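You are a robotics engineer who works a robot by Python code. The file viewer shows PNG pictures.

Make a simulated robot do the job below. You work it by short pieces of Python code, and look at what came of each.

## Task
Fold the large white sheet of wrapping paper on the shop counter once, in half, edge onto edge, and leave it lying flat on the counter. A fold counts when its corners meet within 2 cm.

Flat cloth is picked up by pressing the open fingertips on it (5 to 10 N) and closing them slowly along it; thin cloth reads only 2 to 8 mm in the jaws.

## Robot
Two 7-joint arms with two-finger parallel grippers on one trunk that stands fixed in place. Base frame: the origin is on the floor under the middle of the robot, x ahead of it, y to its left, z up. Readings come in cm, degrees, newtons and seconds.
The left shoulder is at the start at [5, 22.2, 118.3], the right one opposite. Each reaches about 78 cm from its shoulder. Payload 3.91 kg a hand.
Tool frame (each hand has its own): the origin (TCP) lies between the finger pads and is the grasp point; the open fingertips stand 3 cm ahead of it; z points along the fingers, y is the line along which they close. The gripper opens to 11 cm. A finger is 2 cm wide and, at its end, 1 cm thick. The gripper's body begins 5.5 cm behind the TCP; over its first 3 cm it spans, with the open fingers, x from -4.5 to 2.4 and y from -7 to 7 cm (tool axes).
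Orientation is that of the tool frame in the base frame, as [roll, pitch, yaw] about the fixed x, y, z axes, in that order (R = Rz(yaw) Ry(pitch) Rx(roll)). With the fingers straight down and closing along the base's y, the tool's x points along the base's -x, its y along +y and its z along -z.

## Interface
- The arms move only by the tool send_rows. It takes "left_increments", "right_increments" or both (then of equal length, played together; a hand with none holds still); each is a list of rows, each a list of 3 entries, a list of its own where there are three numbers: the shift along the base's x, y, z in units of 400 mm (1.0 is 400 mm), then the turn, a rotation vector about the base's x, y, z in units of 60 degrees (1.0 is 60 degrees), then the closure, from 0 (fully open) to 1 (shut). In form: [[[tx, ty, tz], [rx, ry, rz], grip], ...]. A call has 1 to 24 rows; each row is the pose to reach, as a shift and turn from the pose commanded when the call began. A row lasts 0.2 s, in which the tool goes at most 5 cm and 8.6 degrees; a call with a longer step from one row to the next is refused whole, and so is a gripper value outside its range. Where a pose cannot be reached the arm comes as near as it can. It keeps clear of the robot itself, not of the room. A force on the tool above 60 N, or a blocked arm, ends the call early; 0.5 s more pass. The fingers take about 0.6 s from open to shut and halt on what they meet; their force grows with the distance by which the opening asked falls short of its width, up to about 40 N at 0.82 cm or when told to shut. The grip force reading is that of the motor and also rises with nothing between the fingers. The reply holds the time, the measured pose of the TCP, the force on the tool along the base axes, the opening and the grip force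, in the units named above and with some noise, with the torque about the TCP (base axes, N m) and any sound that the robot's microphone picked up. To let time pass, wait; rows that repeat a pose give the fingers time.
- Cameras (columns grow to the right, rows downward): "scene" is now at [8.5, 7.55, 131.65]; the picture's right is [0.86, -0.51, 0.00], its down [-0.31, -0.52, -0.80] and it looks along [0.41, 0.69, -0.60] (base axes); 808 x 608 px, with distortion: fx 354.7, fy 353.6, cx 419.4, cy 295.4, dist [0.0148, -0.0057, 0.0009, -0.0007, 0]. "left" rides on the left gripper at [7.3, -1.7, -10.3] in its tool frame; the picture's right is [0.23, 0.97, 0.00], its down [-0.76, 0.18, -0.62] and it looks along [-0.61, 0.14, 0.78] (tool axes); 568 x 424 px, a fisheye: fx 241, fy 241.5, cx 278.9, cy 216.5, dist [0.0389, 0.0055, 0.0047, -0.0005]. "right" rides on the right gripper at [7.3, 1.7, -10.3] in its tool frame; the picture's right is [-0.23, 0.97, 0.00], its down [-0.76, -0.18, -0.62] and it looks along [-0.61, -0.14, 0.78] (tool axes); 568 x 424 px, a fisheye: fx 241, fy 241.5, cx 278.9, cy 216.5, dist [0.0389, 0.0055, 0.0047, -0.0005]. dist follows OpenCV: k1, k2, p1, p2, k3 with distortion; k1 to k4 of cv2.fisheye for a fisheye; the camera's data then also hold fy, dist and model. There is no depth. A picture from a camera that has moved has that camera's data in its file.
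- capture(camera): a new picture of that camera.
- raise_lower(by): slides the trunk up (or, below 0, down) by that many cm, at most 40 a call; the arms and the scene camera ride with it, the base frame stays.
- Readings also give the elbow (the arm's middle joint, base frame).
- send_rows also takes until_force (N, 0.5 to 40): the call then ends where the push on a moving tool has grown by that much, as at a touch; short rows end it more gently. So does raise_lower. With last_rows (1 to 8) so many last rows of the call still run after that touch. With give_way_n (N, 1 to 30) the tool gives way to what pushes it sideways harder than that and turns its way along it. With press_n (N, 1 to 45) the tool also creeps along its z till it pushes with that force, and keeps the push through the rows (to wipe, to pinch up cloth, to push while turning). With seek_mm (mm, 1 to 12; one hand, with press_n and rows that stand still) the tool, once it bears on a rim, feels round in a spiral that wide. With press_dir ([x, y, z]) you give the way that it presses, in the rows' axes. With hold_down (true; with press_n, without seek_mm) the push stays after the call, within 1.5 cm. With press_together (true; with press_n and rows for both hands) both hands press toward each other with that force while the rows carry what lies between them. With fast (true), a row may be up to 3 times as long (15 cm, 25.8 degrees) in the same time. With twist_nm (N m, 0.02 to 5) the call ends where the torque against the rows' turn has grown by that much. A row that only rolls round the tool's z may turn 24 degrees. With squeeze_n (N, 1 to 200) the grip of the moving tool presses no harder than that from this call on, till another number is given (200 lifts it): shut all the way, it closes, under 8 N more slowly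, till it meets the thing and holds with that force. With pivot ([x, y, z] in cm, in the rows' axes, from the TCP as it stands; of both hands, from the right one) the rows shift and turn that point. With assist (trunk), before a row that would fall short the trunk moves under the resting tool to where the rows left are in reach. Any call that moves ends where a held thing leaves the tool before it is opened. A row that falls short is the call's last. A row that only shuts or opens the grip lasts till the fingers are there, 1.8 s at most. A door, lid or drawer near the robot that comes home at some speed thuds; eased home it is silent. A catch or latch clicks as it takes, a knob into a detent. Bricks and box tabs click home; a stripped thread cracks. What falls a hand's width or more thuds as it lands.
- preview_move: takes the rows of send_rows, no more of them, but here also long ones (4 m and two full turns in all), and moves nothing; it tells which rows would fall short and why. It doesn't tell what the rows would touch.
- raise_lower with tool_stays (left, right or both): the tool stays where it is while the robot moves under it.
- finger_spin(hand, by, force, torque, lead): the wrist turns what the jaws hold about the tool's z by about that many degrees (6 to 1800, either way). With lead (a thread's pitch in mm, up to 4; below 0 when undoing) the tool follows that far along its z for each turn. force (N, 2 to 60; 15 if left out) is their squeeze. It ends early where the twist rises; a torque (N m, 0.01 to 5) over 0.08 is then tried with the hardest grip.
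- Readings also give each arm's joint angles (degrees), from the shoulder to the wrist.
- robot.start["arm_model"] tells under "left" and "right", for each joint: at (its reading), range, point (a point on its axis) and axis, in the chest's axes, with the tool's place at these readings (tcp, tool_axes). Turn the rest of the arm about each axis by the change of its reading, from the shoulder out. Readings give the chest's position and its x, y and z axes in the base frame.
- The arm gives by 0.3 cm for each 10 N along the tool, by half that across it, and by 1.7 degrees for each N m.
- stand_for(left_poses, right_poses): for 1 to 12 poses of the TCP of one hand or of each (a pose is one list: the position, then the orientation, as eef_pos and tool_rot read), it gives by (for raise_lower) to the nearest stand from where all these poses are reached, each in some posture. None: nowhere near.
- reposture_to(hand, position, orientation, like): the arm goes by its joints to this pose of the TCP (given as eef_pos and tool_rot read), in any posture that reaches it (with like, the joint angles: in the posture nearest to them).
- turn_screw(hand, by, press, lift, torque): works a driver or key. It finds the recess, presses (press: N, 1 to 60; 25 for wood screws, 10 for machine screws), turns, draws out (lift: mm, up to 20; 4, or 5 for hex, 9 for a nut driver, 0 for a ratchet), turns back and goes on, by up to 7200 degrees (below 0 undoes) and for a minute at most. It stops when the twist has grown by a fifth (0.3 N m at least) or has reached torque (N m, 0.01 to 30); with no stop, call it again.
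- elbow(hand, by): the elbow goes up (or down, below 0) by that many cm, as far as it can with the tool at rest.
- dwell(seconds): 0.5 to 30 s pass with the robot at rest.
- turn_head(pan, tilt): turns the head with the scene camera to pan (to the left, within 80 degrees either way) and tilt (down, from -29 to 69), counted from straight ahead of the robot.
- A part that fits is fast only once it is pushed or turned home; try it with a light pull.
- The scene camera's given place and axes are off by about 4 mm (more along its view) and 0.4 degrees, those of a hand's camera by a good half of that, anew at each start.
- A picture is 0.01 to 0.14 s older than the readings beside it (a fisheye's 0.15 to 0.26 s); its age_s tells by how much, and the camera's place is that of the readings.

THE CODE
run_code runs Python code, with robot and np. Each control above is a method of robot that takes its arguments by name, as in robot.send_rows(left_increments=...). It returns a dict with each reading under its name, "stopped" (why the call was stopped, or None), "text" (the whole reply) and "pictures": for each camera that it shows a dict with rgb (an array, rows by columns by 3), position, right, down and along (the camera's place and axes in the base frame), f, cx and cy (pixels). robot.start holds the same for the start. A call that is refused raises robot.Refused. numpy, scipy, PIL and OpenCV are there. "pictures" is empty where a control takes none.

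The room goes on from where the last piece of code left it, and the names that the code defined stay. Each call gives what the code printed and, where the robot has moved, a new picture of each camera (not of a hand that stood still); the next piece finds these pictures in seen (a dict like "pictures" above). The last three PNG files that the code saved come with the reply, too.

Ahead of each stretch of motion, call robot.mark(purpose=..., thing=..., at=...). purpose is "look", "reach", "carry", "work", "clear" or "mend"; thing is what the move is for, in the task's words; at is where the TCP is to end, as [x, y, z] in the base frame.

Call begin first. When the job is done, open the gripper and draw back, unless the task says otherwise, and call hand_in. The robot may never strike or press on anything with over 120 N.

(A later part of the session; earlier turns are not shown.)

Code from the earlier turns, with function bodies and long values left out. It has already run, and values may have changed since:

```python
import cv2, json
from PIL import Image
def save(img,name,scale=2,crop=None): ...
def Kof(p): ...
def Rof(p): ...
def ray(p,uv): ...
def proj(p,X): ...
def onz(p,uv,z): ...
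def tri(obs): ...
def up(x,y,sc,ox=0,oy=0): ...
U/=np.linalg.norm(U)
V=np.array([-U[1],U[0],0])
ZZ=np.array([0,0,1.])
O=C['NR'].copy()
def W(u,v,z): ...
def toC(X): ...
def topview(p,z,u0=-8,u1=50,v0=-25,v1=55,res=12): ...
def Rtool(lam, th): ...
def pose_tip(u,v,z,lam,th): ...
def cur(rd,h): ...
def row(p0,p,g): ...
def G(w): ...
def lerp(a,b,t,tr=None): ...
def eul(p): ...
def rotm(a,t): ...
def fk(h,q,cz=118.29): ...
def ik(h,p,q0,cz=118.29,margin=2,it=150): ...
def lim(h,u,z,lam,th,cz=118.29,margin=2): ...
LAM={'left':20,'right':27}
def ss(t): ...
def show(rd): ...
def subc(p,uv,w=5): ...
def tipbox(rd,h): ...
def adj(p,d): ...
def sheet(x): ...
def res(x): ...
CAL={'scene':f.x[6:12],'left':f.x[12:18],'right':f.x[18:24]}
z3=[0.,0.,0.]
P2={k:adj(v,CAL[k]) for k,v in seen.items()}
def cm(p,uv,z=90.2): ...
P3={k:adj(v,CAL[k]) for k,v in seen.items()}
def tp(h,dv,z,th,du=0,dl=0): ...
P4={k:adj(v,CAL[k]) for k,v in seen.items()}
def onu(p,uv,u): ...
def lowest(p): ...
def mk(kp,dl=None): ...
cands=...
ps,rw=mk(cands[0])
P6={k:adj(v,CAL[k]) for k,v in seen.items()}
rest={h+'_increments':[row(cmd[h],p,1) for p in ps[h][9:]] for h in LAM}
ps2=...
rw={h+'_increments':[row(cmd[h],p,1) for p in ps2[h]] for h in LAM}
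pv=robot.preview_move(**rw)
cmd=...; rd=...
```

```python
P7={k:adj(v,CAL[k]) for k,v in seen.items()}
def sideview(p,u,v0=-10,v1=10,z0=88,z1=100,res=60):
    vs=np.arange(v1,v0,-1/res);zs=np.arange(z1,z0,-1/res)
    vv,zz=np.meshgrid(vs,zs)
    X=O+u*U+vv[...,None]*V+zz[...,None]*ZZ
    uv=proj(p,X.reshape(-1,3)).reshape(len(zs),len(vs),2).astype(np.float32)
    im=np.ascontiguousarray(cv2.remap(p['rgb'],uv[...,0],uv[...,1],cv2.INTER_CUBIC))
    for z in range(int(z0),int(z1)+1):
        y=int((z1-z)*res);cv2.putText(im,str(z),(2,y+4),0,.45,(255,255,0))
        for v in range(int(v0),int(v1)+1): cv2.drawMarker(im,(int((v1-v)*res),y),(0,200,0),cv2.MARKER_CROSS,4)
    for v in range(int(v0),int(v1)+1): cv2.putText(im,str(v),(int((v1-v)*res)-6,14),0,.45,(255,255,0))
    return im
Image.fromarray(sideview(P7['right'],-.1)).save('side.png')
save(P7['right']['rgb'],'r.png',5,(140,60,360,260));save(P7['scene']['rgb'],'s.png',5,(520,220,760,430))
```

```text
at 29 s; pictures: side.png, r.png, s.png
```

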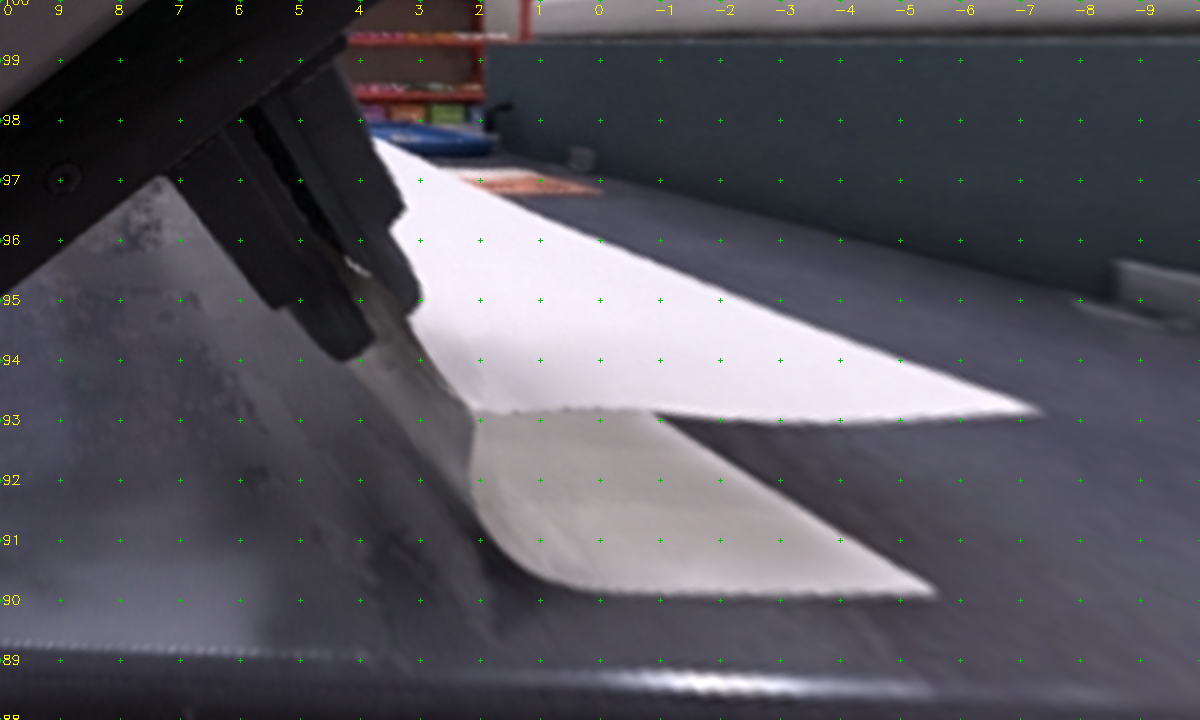

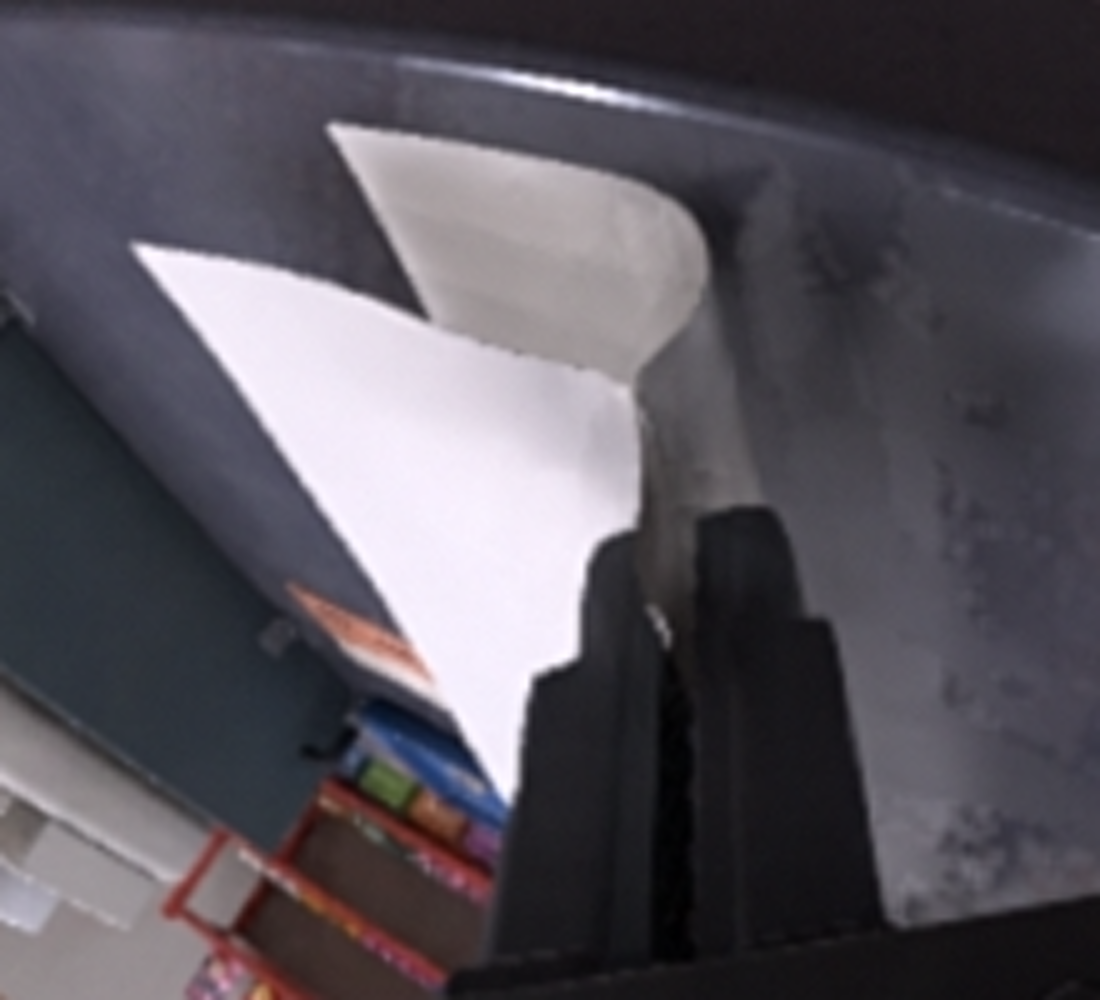

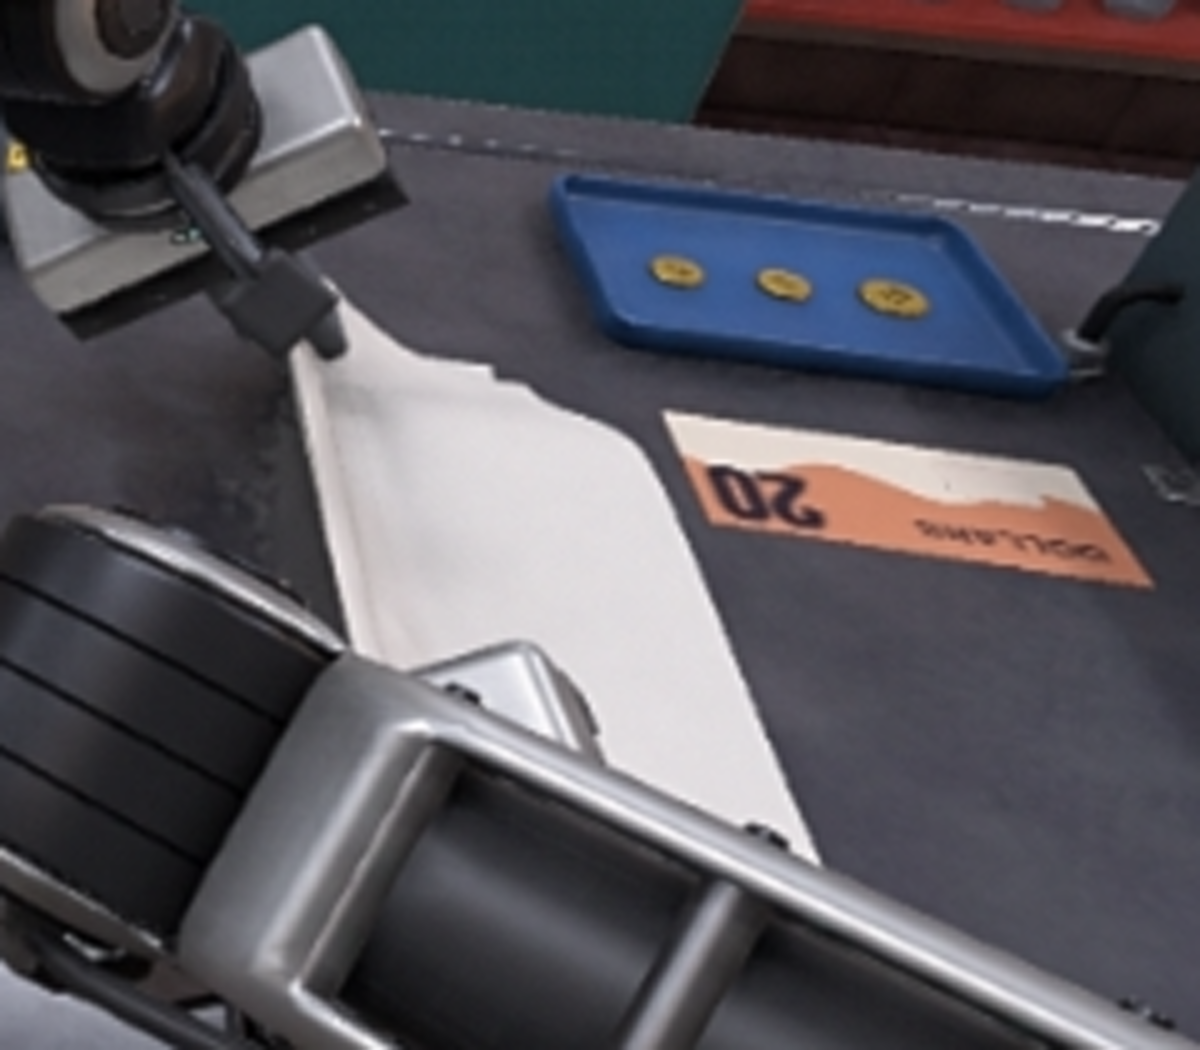

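```python
seq=[(2.6,93.6,-37,2.5),(3.4,93.7,-32,4.5),(4.6,93.5,-25,6),(5.7,93.2,-17,7),(6.2,93.1,-12,7)]
ps3={h:[tp(h,v-12.58,z,th) for v,z,th,w in seq] for h in LAM}
rw={h+'_increments':[row(cmd[h],p,G(a[3])) for p,a in zip(ps3[h],seq)] for h in LAM}
pv=robot.preview_move(**rw);print(pv['text'])
if pv['text'].startswith('every'):
    robot.mark(purpose='clear',thing='sheet of wrapping paper',at=list(map(float,ps3['left'][-1][0])))
    rd=robot.send_rows(**rw,squeeze_n=200);cmd={h:ps3[h][-1] for h in LAM}
    show(rd)
```

```text
every row is in reach
stopped None t 30.7
left tip [29.01  6.21 92.95] zax [ 0.35 -0.19 -0.92] yax [-0.002, 0.979, -0.205] F [-0.64 -0.05  0.1 ] T [-0.04  0.02  0.  ] w 6.99 gf 0.1 q [-56.5, 146.6, 12.9, 79.0, 122.6, -29.7, 68.8]
right tip [ 3.18  6.29 93.04] zax [ 0.45 -0.18 -0.87] yax [0.001, 0.979, -0.205] F [ 0.07 -0.07  0.1 ] T [-0.   -0.01 -0.01] w 6.99 gf 0.2 q [72.6, -15.9, -86.2, 81.4, -135.7, 86.0, -133.8]
at 31 s; pictures: scene, right, left
```

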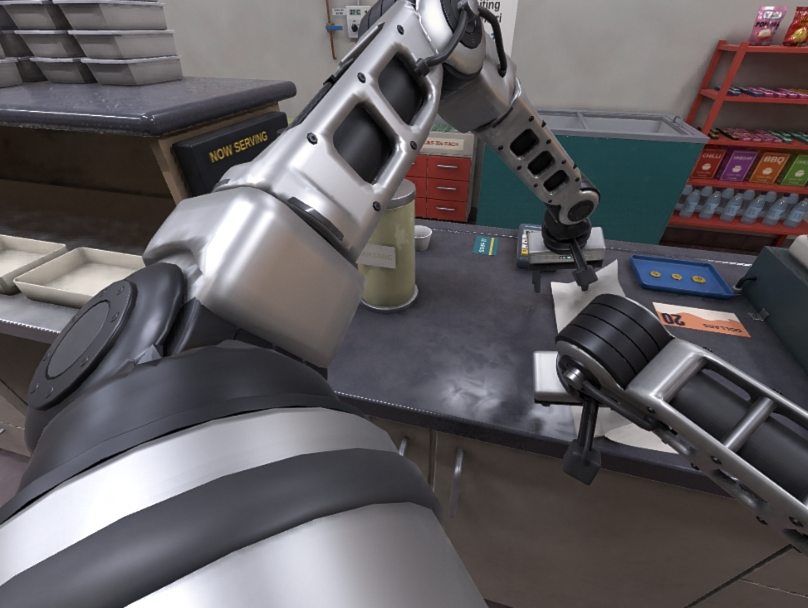

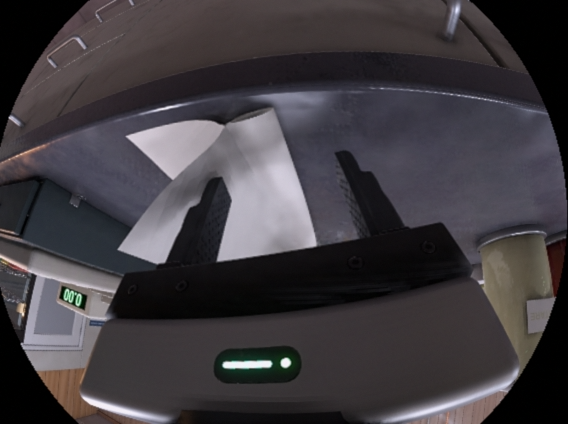

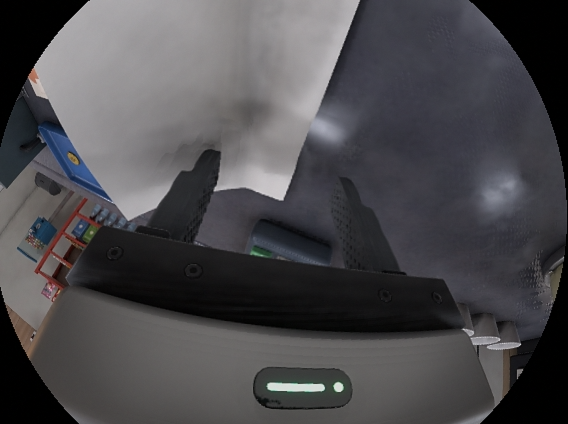

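```python
P8={k:adj(v,CAL[k]) for k,v in seen.items()}
Image.fromarray(sideview(P8['right'],-.1,-8,10,88,100,70)).save('side.png')
save(P8['right']['rgb'],'r.png',6,(105,90,335,275));save(P8['scene']['rgb'],'s.png',5,(520,230,760,480))
```

```text
at 31 s; pictures: side.png, r.png, s.png
```

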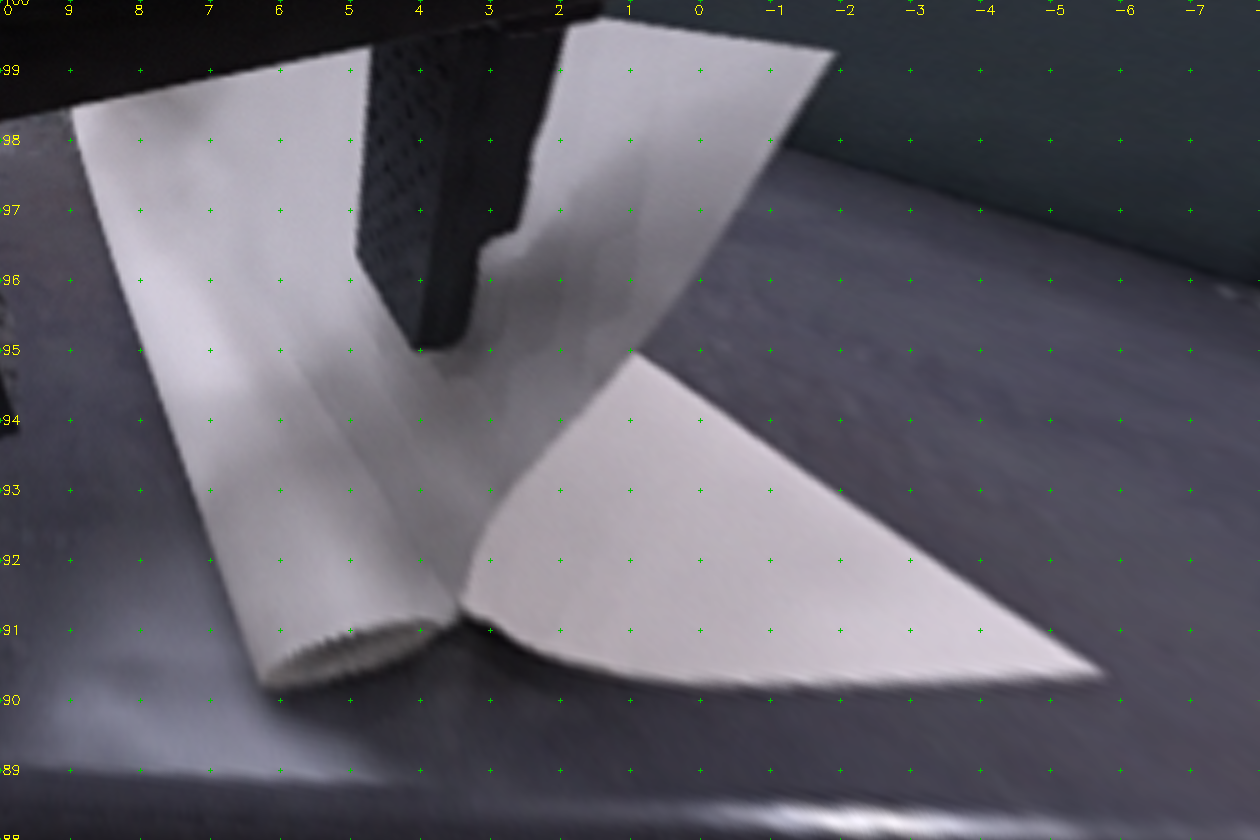

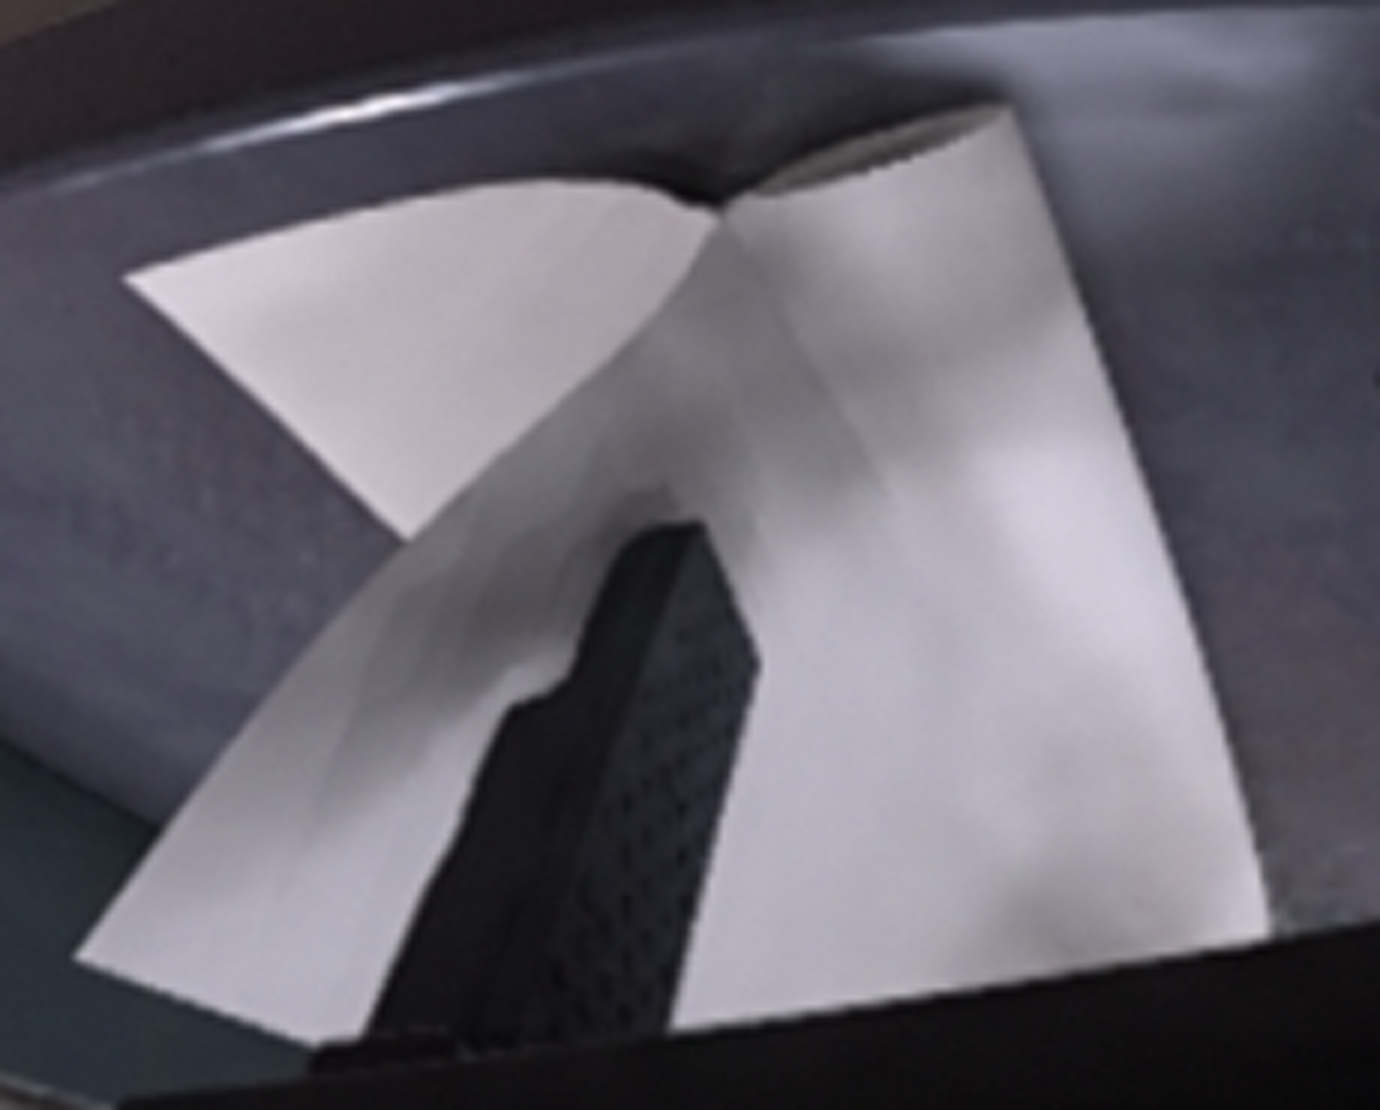

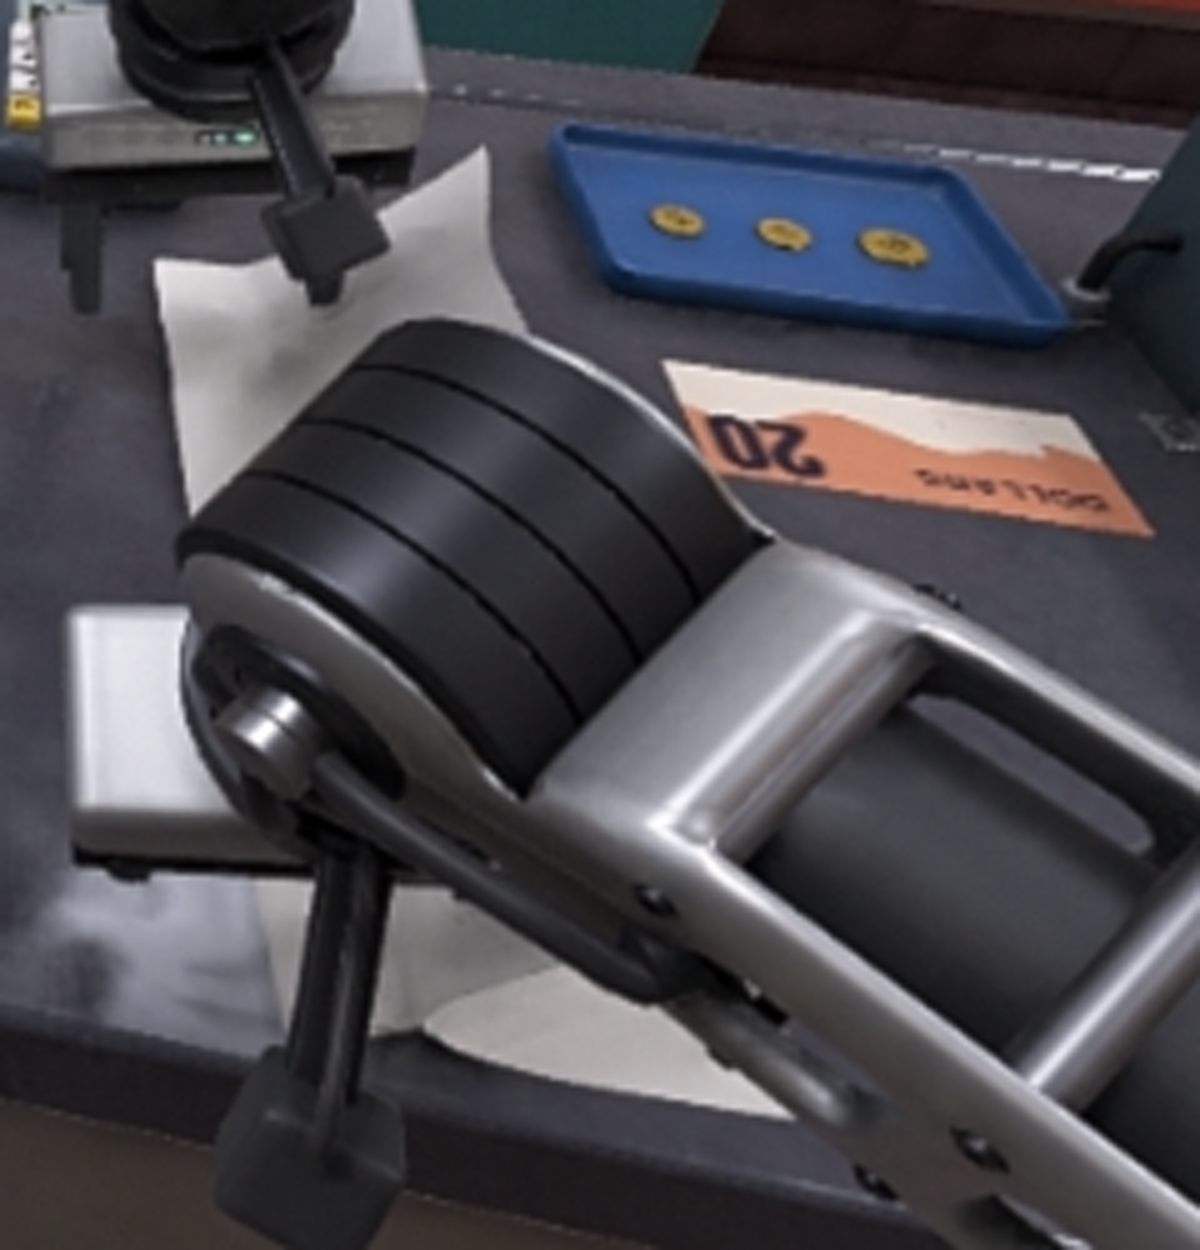

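```python
def avg(cam,n=6):
    ims=[];
    for i in range(n):
        p=robot.capture(camera=cam)['pictures'][cam];ims.append(p['rgb'].astype(float))
    q=dict(p);q['rgb']=np.mean(ims,0).round().astype(np.uint8);return adj(q,CAL[cam])
A8={c:avg(c) for c in('right','left')}
def stretch(im,lo,hi): return np.clip((im.astype(float)-lo)/(hi-lo)*255,0,255).astype(np.uint8)
im=sideview(A8['right'],-.1,-1,8,89,96,140);Image.fromarray(stretch(im,20,210)).save('side.png')
save(stretch(A8['left']['rgb'],60,200),'l.png',3.6,(10,0,390,280))
save(stretch(A8['right']['rgb'],90,200),'r.png',6,(105,90,335,275))
```

```text
at 31 s; pictures: side.png, l.png, r.png
```

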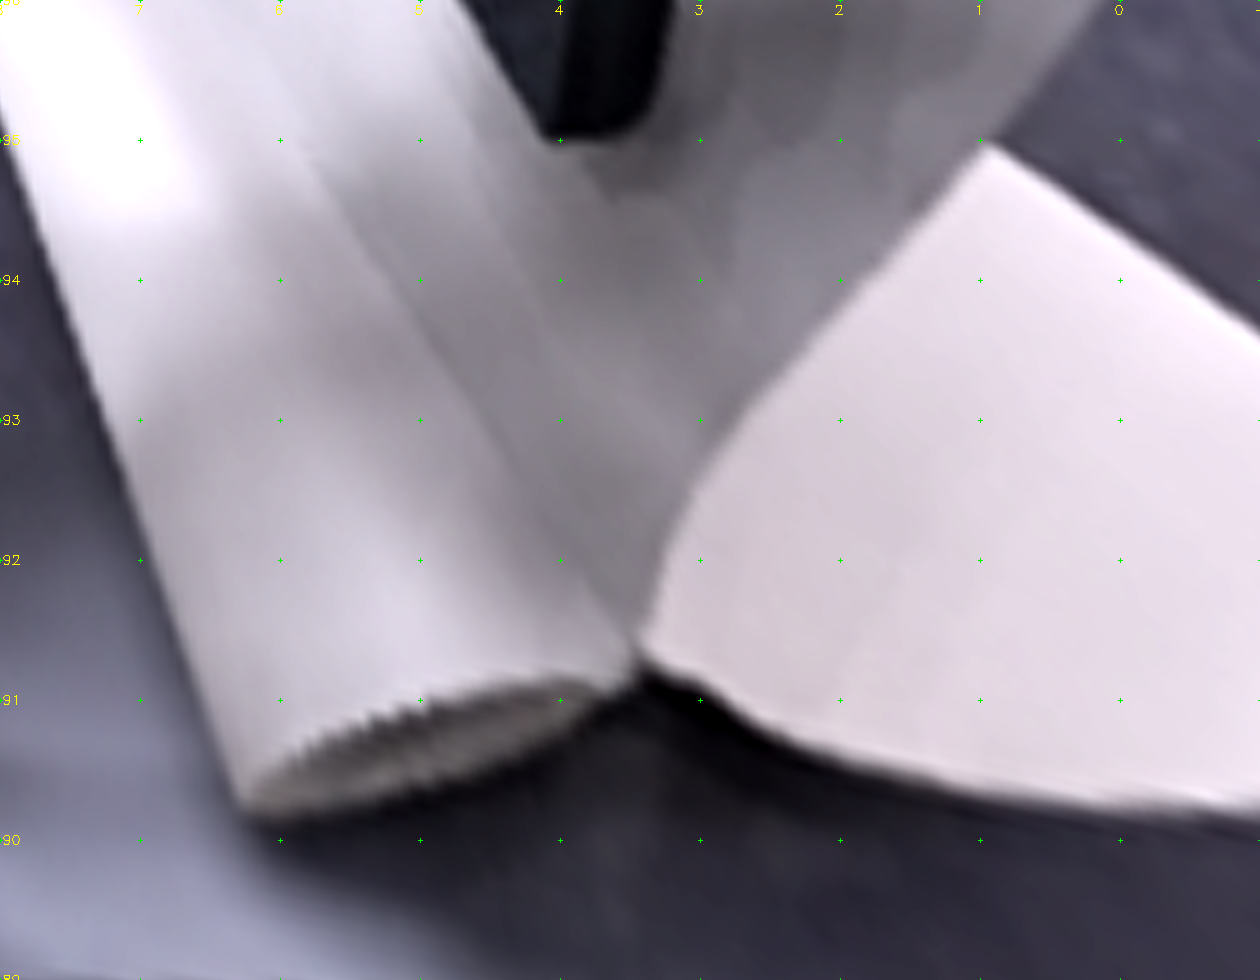

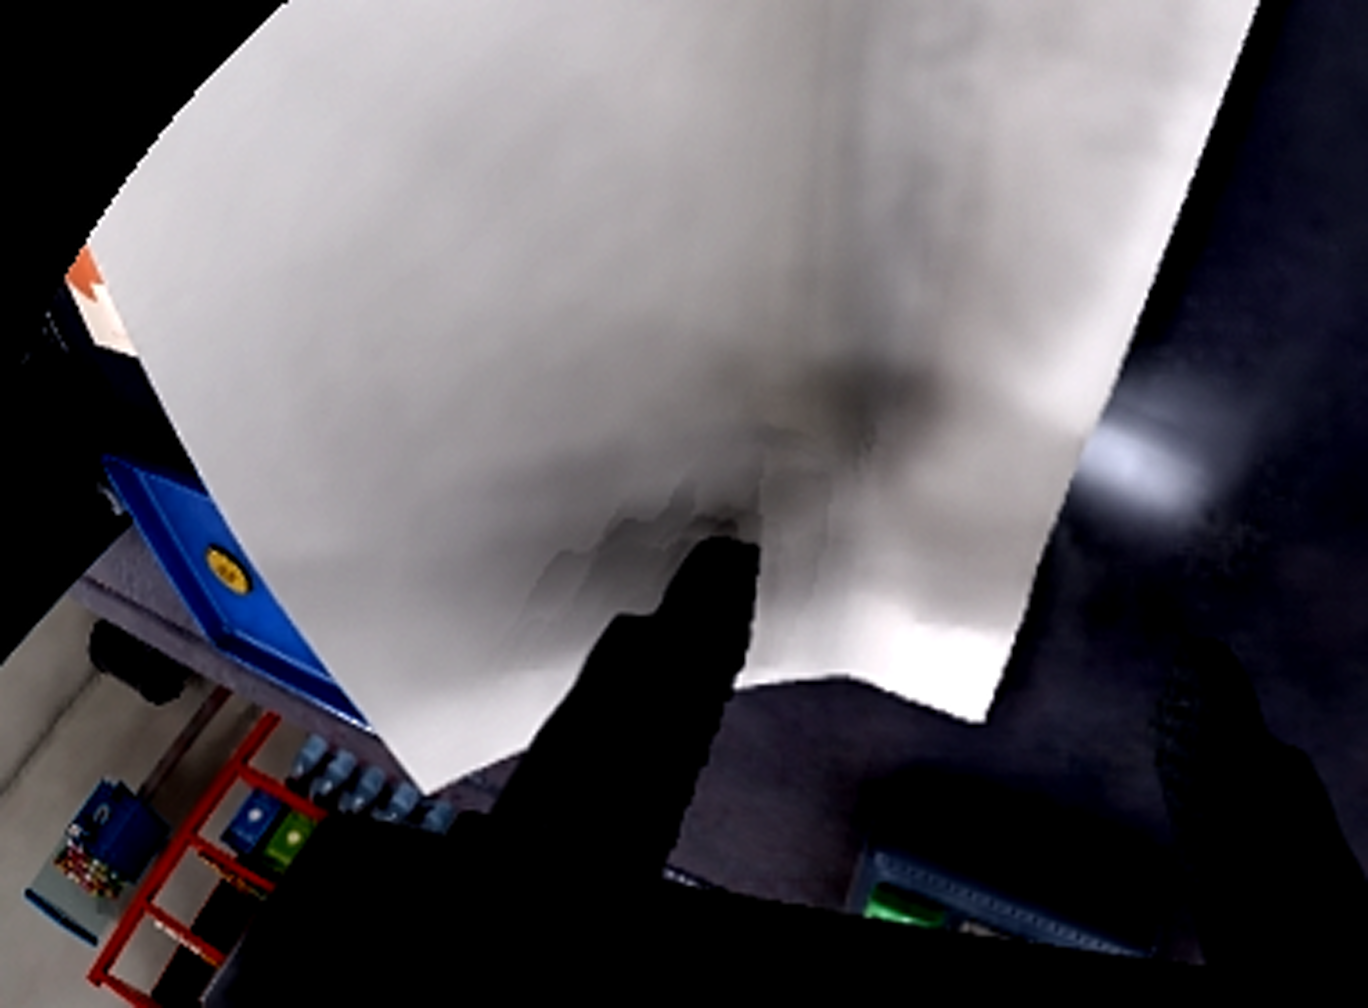

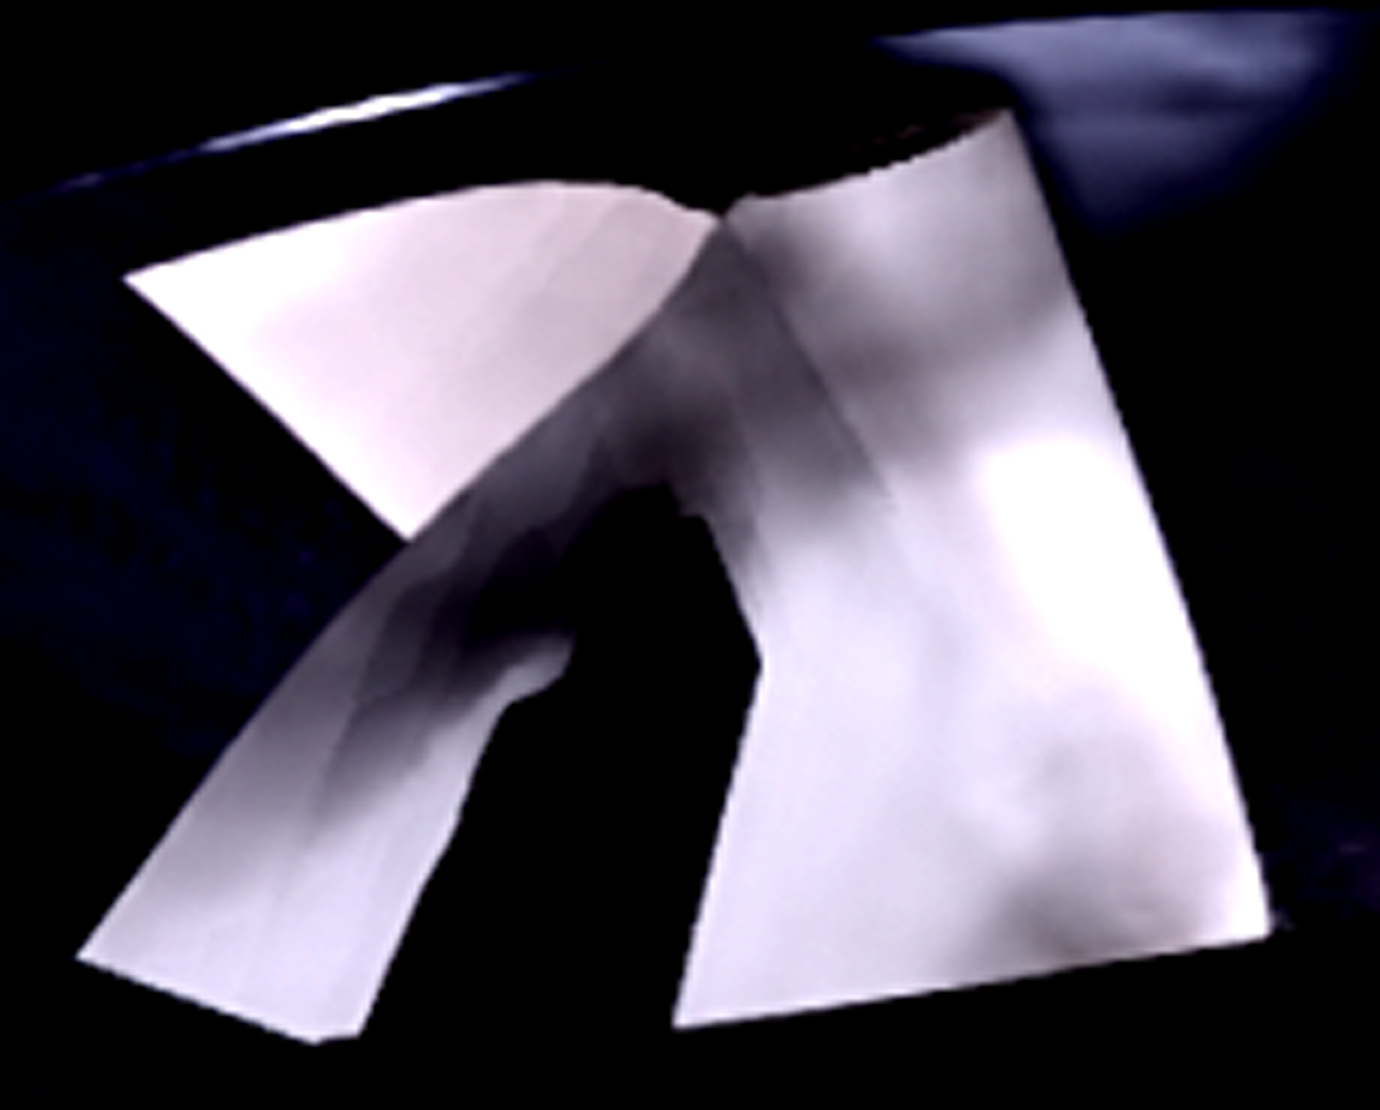

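```python
a=sideview(P2['right'],-.25,8,17,89,95,75);b=sideview(P3['right'],0,8,17,89,95,75)
c=sideview(P4['right'],-.1,4,13,99.5,105.5,75);d=sideview(P6['right'],-.1,-6,3,92.5,98.5,75)
Image.fromarray(np.vstack([np.hstack([a,b]),np.hstack([c,d])])).save('side.png')
Image.fromarray(sideview(A8['left'],33.7,-8,10,88,100,70)).save('far.png')
print('FRtop',[ (toC(X),e) for X,e in [tri([(A8['left'],(128,220)),(P8['scene'],(617,259))])]],'apex far',[ (toC(X),e) for X,e in [tri([(A8['left'],(283,200)),(P8['scene'],(551,281.5))])]])
Image.fromarray(sideview(P2['left'],33.7,8,17,89,95,120)).save('far2.png')
```

```text
FRtop [(array([32.87, -2.99, 97.97]), [0.01, 0.01])] apex far [(array([33.71,  6.91, 90.98]), [0.08, 0.08])]
at 31 s; pictures: side.png, far.png, far2.png
```

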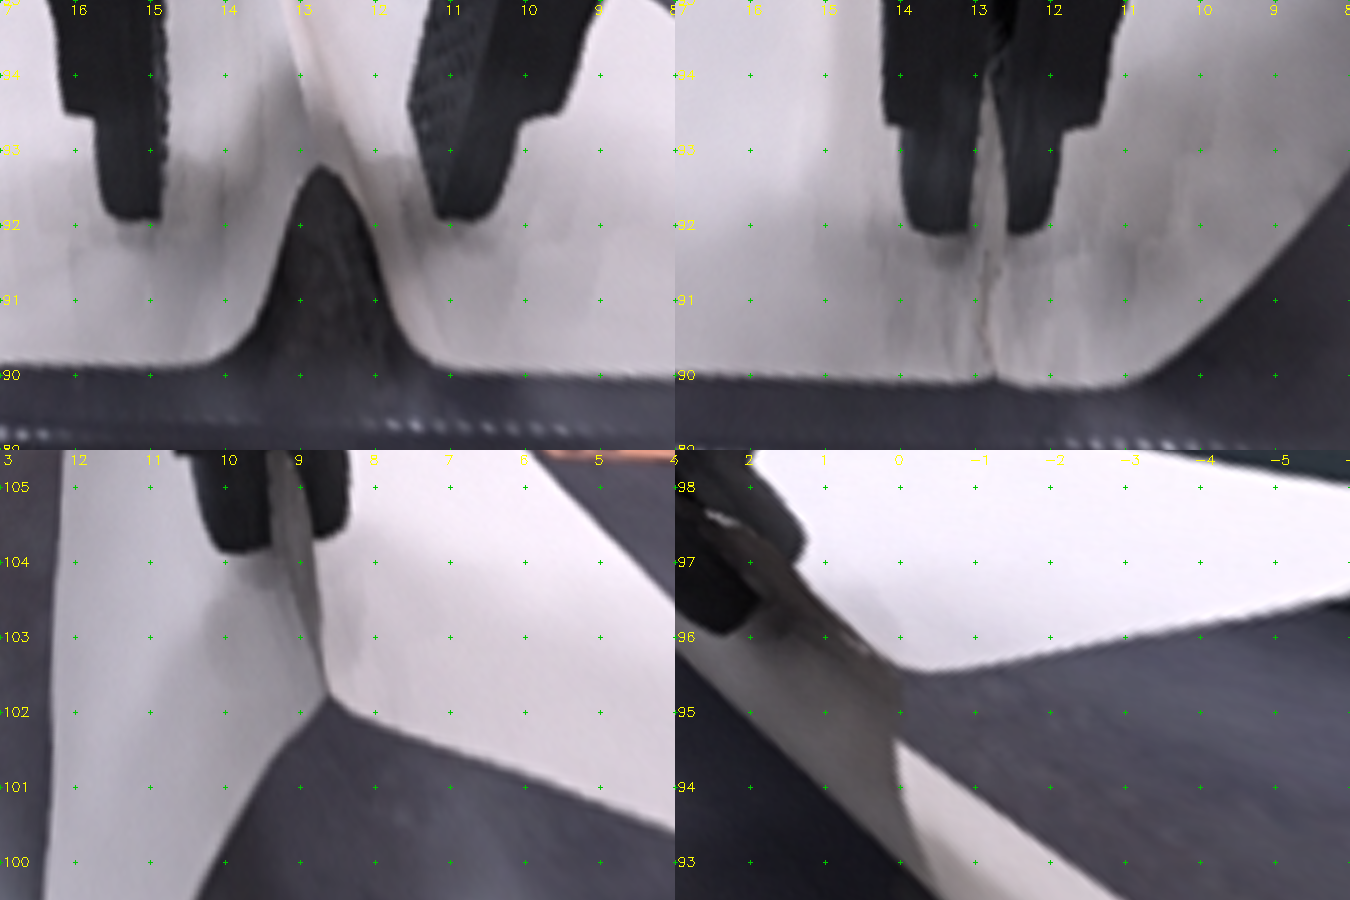

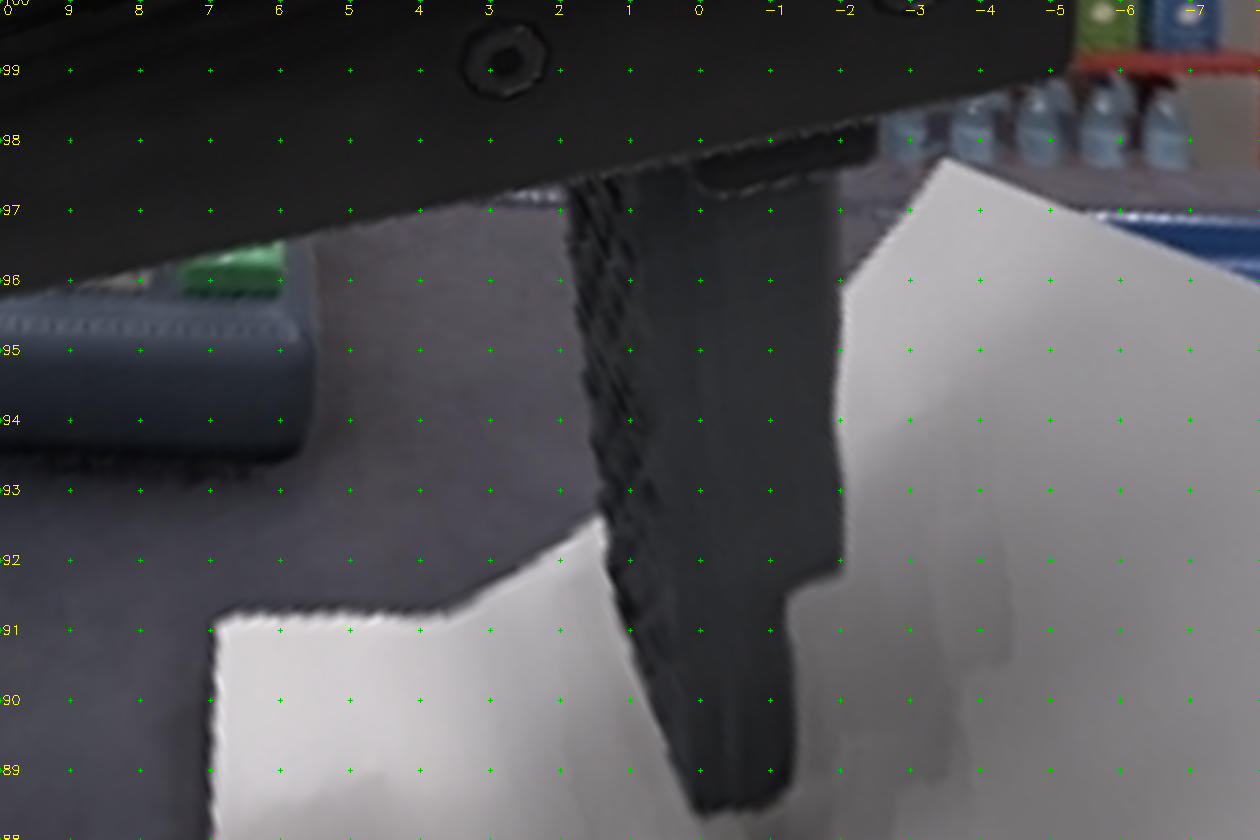

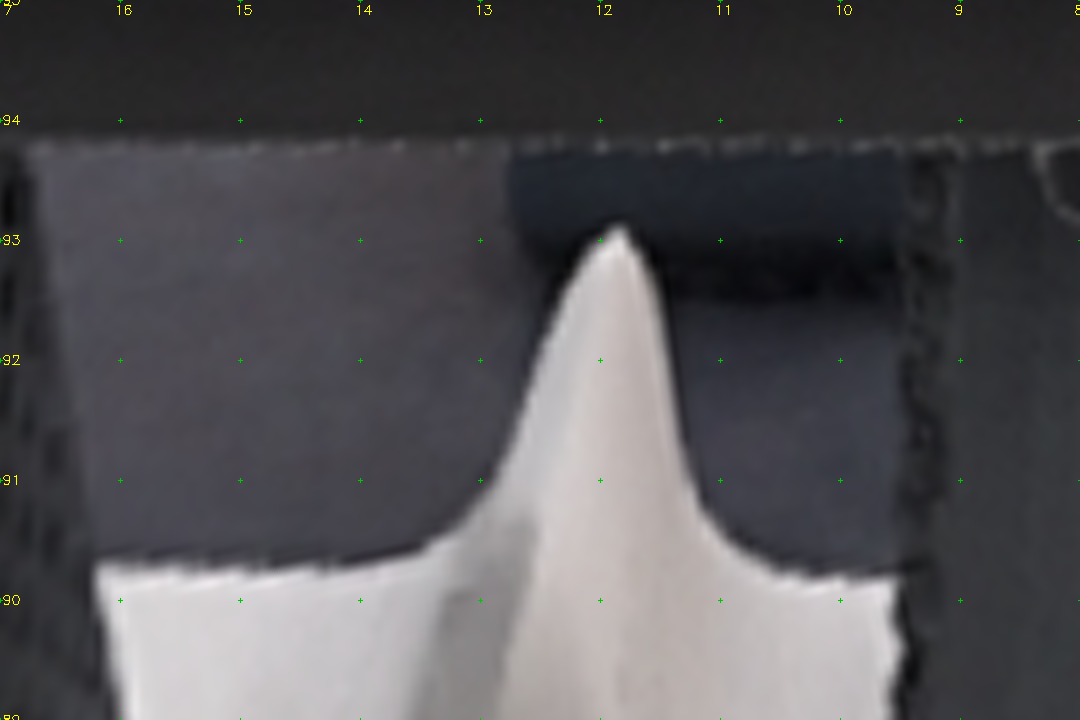

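```python
qLc,qRc=rd['left_joint angles'],rd['right_joint angles']
for cz in (118.3,113,110,108,105):
    o=[]
    for (u,v,lam) in ((29,3.2,20),(29,0,20),(29,3.2,28),(24,3.2,20),(17,3.2,20),(17,3.2,5),(29,-3,20)):
        q,e=ik('left',pose_tip(u,v,90.6,lam,0),qLc,cz,1);o.append(round(float(e),1))
    q,e=ik('left',pose_tip(29,3.2,90.6,20,0),qLc,cz,1)
    o2=[]
    for (u,v,lam) in ((3.2,3,27),(3.2,3,5),(9,3,15),(9,3,27),(14,3,27),(17,3,35)):
        q2,e=ik('right',pose_tip(u,v,90.6,lam,0),qRc,cz,1);o2.append(round(float(e),1))
    print(cz,o,q.round(),toC(fk('left',q,cz)[2][3]).round(),'right',o2)
print(robot.stand_for(left_poses=[eul(pose_tip(29,3.0,90.6,20,0))],right_poses=[eul(pose_tip(3.2,3,90.6,27,0))])['text'])
```

```text
118.3 [2.4, 4.3, 2.0, 0.8, 0.0, 0.0, 6.2] [-65. 146.  28.  74. 106. -44.  77.] [  7.  27. 127.] right [0.0, 0.0, 1.4, 0.0, 2.0, 2.7]
113 [0.4, 2.4, 0.0, 0.0, 0.0, 0.0, 4.4] [-65. 146.  36.  68. 106. -57.  72.] [  7.  26. 122.] right [0.0, 0.0, 1.2, 0.0, 1.8, 2.3]
110 [0.0, 1.7, 0.0, 0.0, 0.0, 0.0, 3.7] [-63. 146.  39.  66. 107. -62.  70.] [  7.  27. 120.] right [0.0, 0.0, 1.2, 0.0, 1.8, 2.1]
108 [0.0, 1.3, 0.0, 0.0, 0.0, 0.0, 3.3] [-62. 146.  39.  65. 107. -64.  68.] [  7.  27. 119.] right [0.0, 0.0, 1.2, 0.0, 1.7, 2.0]
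105 [0.0, 1.0, 0.0, 0.0, 0.0, 0.0, 2.9] [-59. 146.  41.  64. 108. -68.  67.] [  6.  27. 117.] right [0.0, 0.0, 1.3, 0.0, 1.8, 2.2]
by: 0.0
at 31 s; pictures: scene
```

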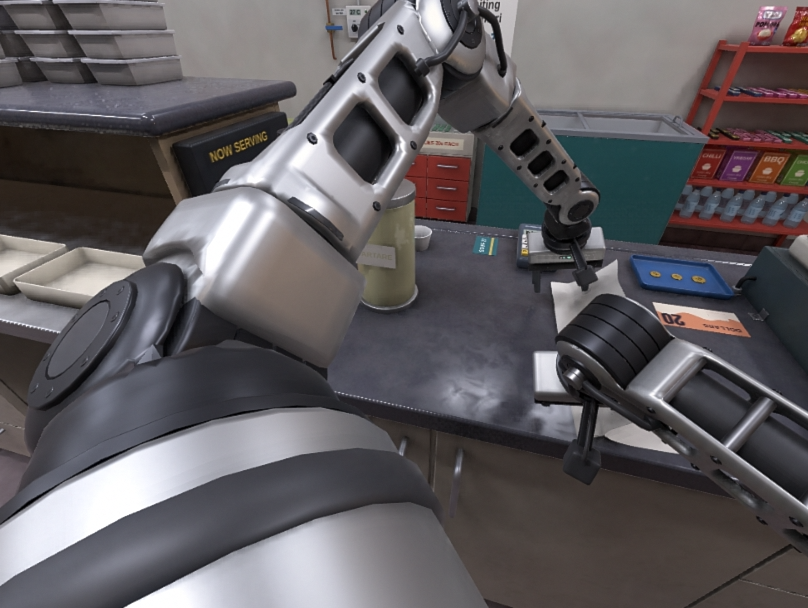

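```python
show(rd)
for uL,lamL in ((28,20),(26,24),(25,26),(24,26),(23,24)):
    Lr=[row(cmd['left'],pose_tip(uL,v,z,lamL,th),G(5)) for v,z,th in ((4.4,92.8,-22),(3.6,91.5,-10),(3.2,90.5,0),(3.2,94,0))]
    print(uL,lamL,robot.preview_move(left_increments=Lr)['text'])
Rr=[row(cmd['right'],pose_tip(5,v,z,27,th),G(5)) for v,z,th in ((4.2,92.8,-22),(3.4,91.5,-10),(2.9,90.5,0),(2.9,94,0))]
print(robot.preview_move(right_increments=Rr)['text'])
```

```text
stopped None t 30.7
left tip [29.01  6.21 92.95] zax [ 0.35 -0.19 -0.92] yax [-0.002, 0.979, -0.205] F [-0.64 -0.05  0.1 ] T [-0.04  0.02  0.  ] w 6.99 gf 0.1 q [-56.5, 146.6, 12.9, 79.0, 122.6, -29.7, 68.8]
right tip [ 3.18  6.29 93.04] zax [ 0.45 -0.18 -0.87] yax [0.001, 0.979, -0.205] F [ 0.07 -0.07  0.1 ] T [-0.   -0.01 -0.01] w 6.99 gf 0.2 q [72.6, -15.9, -86.2, 81.4, -135.7, 86.0, -133.8]
28 20 left hand would fall short: row 3 (row 3: joint 1, 2 at its end (1 is at the shoulder); short by 0.8 cm and 5.0 degrees; another posture of the arm reaches the last pose; with assist the robot looks for a place from which the rows are in reach)
26 24 left hand would fall short: row 3 (row 3: joint 1, 2 at its end (1 is at the shoulder); short by 0.4 cm and 2.0 degrees; another posture of the arm reaches the last pose; with assist the robot looks for a place from which the rows are in reach)
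25 26 every row is in reach
24 26 every row is in reach
23 24 every row is in reach
every row is in reach
at 31 s; pictures: scene
```

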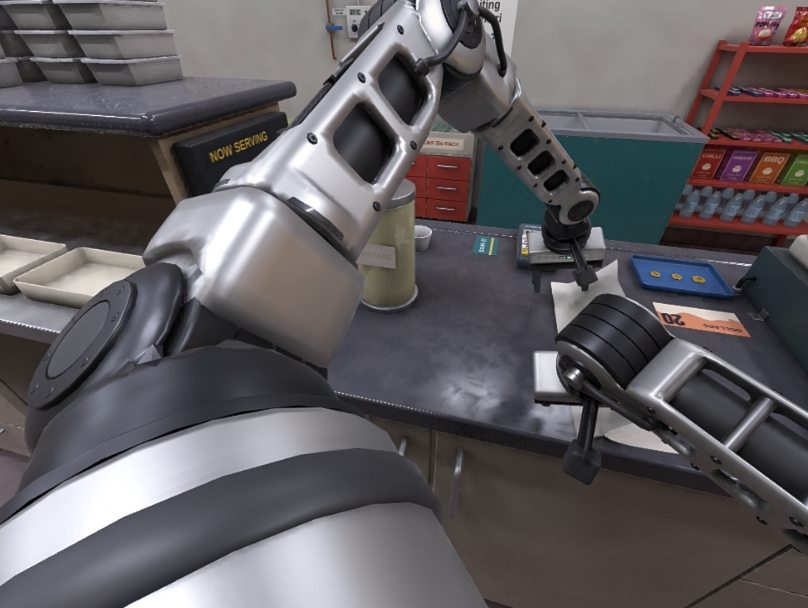

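```python
robot.mark(purpose='mend',thing='sheet of wrapping paper',at=list(map(float,pose_tip(29,3.3,90.8,20,0)[0])))
rd=robot.raise_lower(by=-8,tool_stays='both');show(rd);print(rd['chest position'])
UU={'left':29.0,'right':3.2};VI={'left':6.05,'right':5.65}
def astride(h,vi,zc,th,w,u=None):
    # vi,zc: inner lower corner of the finger on the fold's side
    t=np.radians(-th);return pose_tip(UU[h] if u is None else u,vi-w/2*np.cos(t),zc+w/2*np.sin(t)+.96*np.sin(np.radians(LAM[h]))*np.cos(t),LAM[h],th)
seq=[(2.2,91.9,-17,5.6),(.6,91.8,-22,4.4),(0,91.4,-22,4.4),(0,90.9,-17,4.9),(0,90.6,-9,5.4),(0,90.5,-3,5.4),(0,90.45,0,5.4)]
ps4={h:[astride(h,VI[h]+a,z,th,w) for a,z,th,w in seq] for h in LAM}
rw={h+'_increments':[row(cmd[h],p,G(a[3])) for p,a in zip(ps4[h],seq)] for h in LAM}
pv=robot.preview_move(**rw);print(pv['text'])
if pv['text'].startswith('every'):
    rd=robot.send_rows(**rw);cmd={h:ps4[h][-1] for h in LAM}
    show(rd)
    p=adj(robot.capture(camera='right')['pictures']['right'],CAL['right']);Image.fromarray(sideview(p,-.1,-9,9,88,98,70)).save('side.png')
    p=adj(robot.capture(camera='left')['pictures']['left'],CAL['left']);Image.fromarray(sideview(p,33.7,-9,9,88,98,70)).save('far.png')
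```

```text
stopped None t 32.6
left tip [29.    6.2  92.96] zax [ 0.34 -0.19 -0.92] yax [-0.002, 0.978, -0.207] F [-0.29 -0.28  1.1 ] T [-0.03  0.   -0.02] w 6.99 gf 0.1 q [-46.4, 145.0, 14.6, 79.7, 125.3, -40.0, 64.5]
right tip [ 3.23  6.17 93.04] zax [ 0.45 -0.18 -0.87] yax [0.0, 0.979, -0.206] F [ 0.9  -0.66  0.3 ] T [ 0.03 -0.   -0.01] w 6.99 gf 0.1 q [80.0, -17.4, -78.0, 82.5, -129.9, 93.6, -135.9]
[0.06, 0.03, 110.32]
every row is in reach
stopped None t 34.5
left tip [28.93  3.56 90.58] zax [ 0.34 -0.   -0.94] yax [-0.001, 1.0, -0.002] F [ 0.63 -0.09 -0.5 ] T [-0.01  0.    0.04] w 5.41 gf 0.0 q [-62.0, 147.1, 34.6, 66.2, 109.9, -59.4, 68.9]
right tip [ 3.25  2.99 90.76] zax [ 0.46 -0.   -0.89] yax [0.003, 1.0, -0.002] F [0.16 0.7  0.  ] T [0.02 0.02 0.01] w 5.36 gf 0.1 q [75.7, -7.8, -75.5, 84.9, -124.2, 84.3, -138.9]
at 35 s; pictures: scene, right, left, side.png, far.png
```

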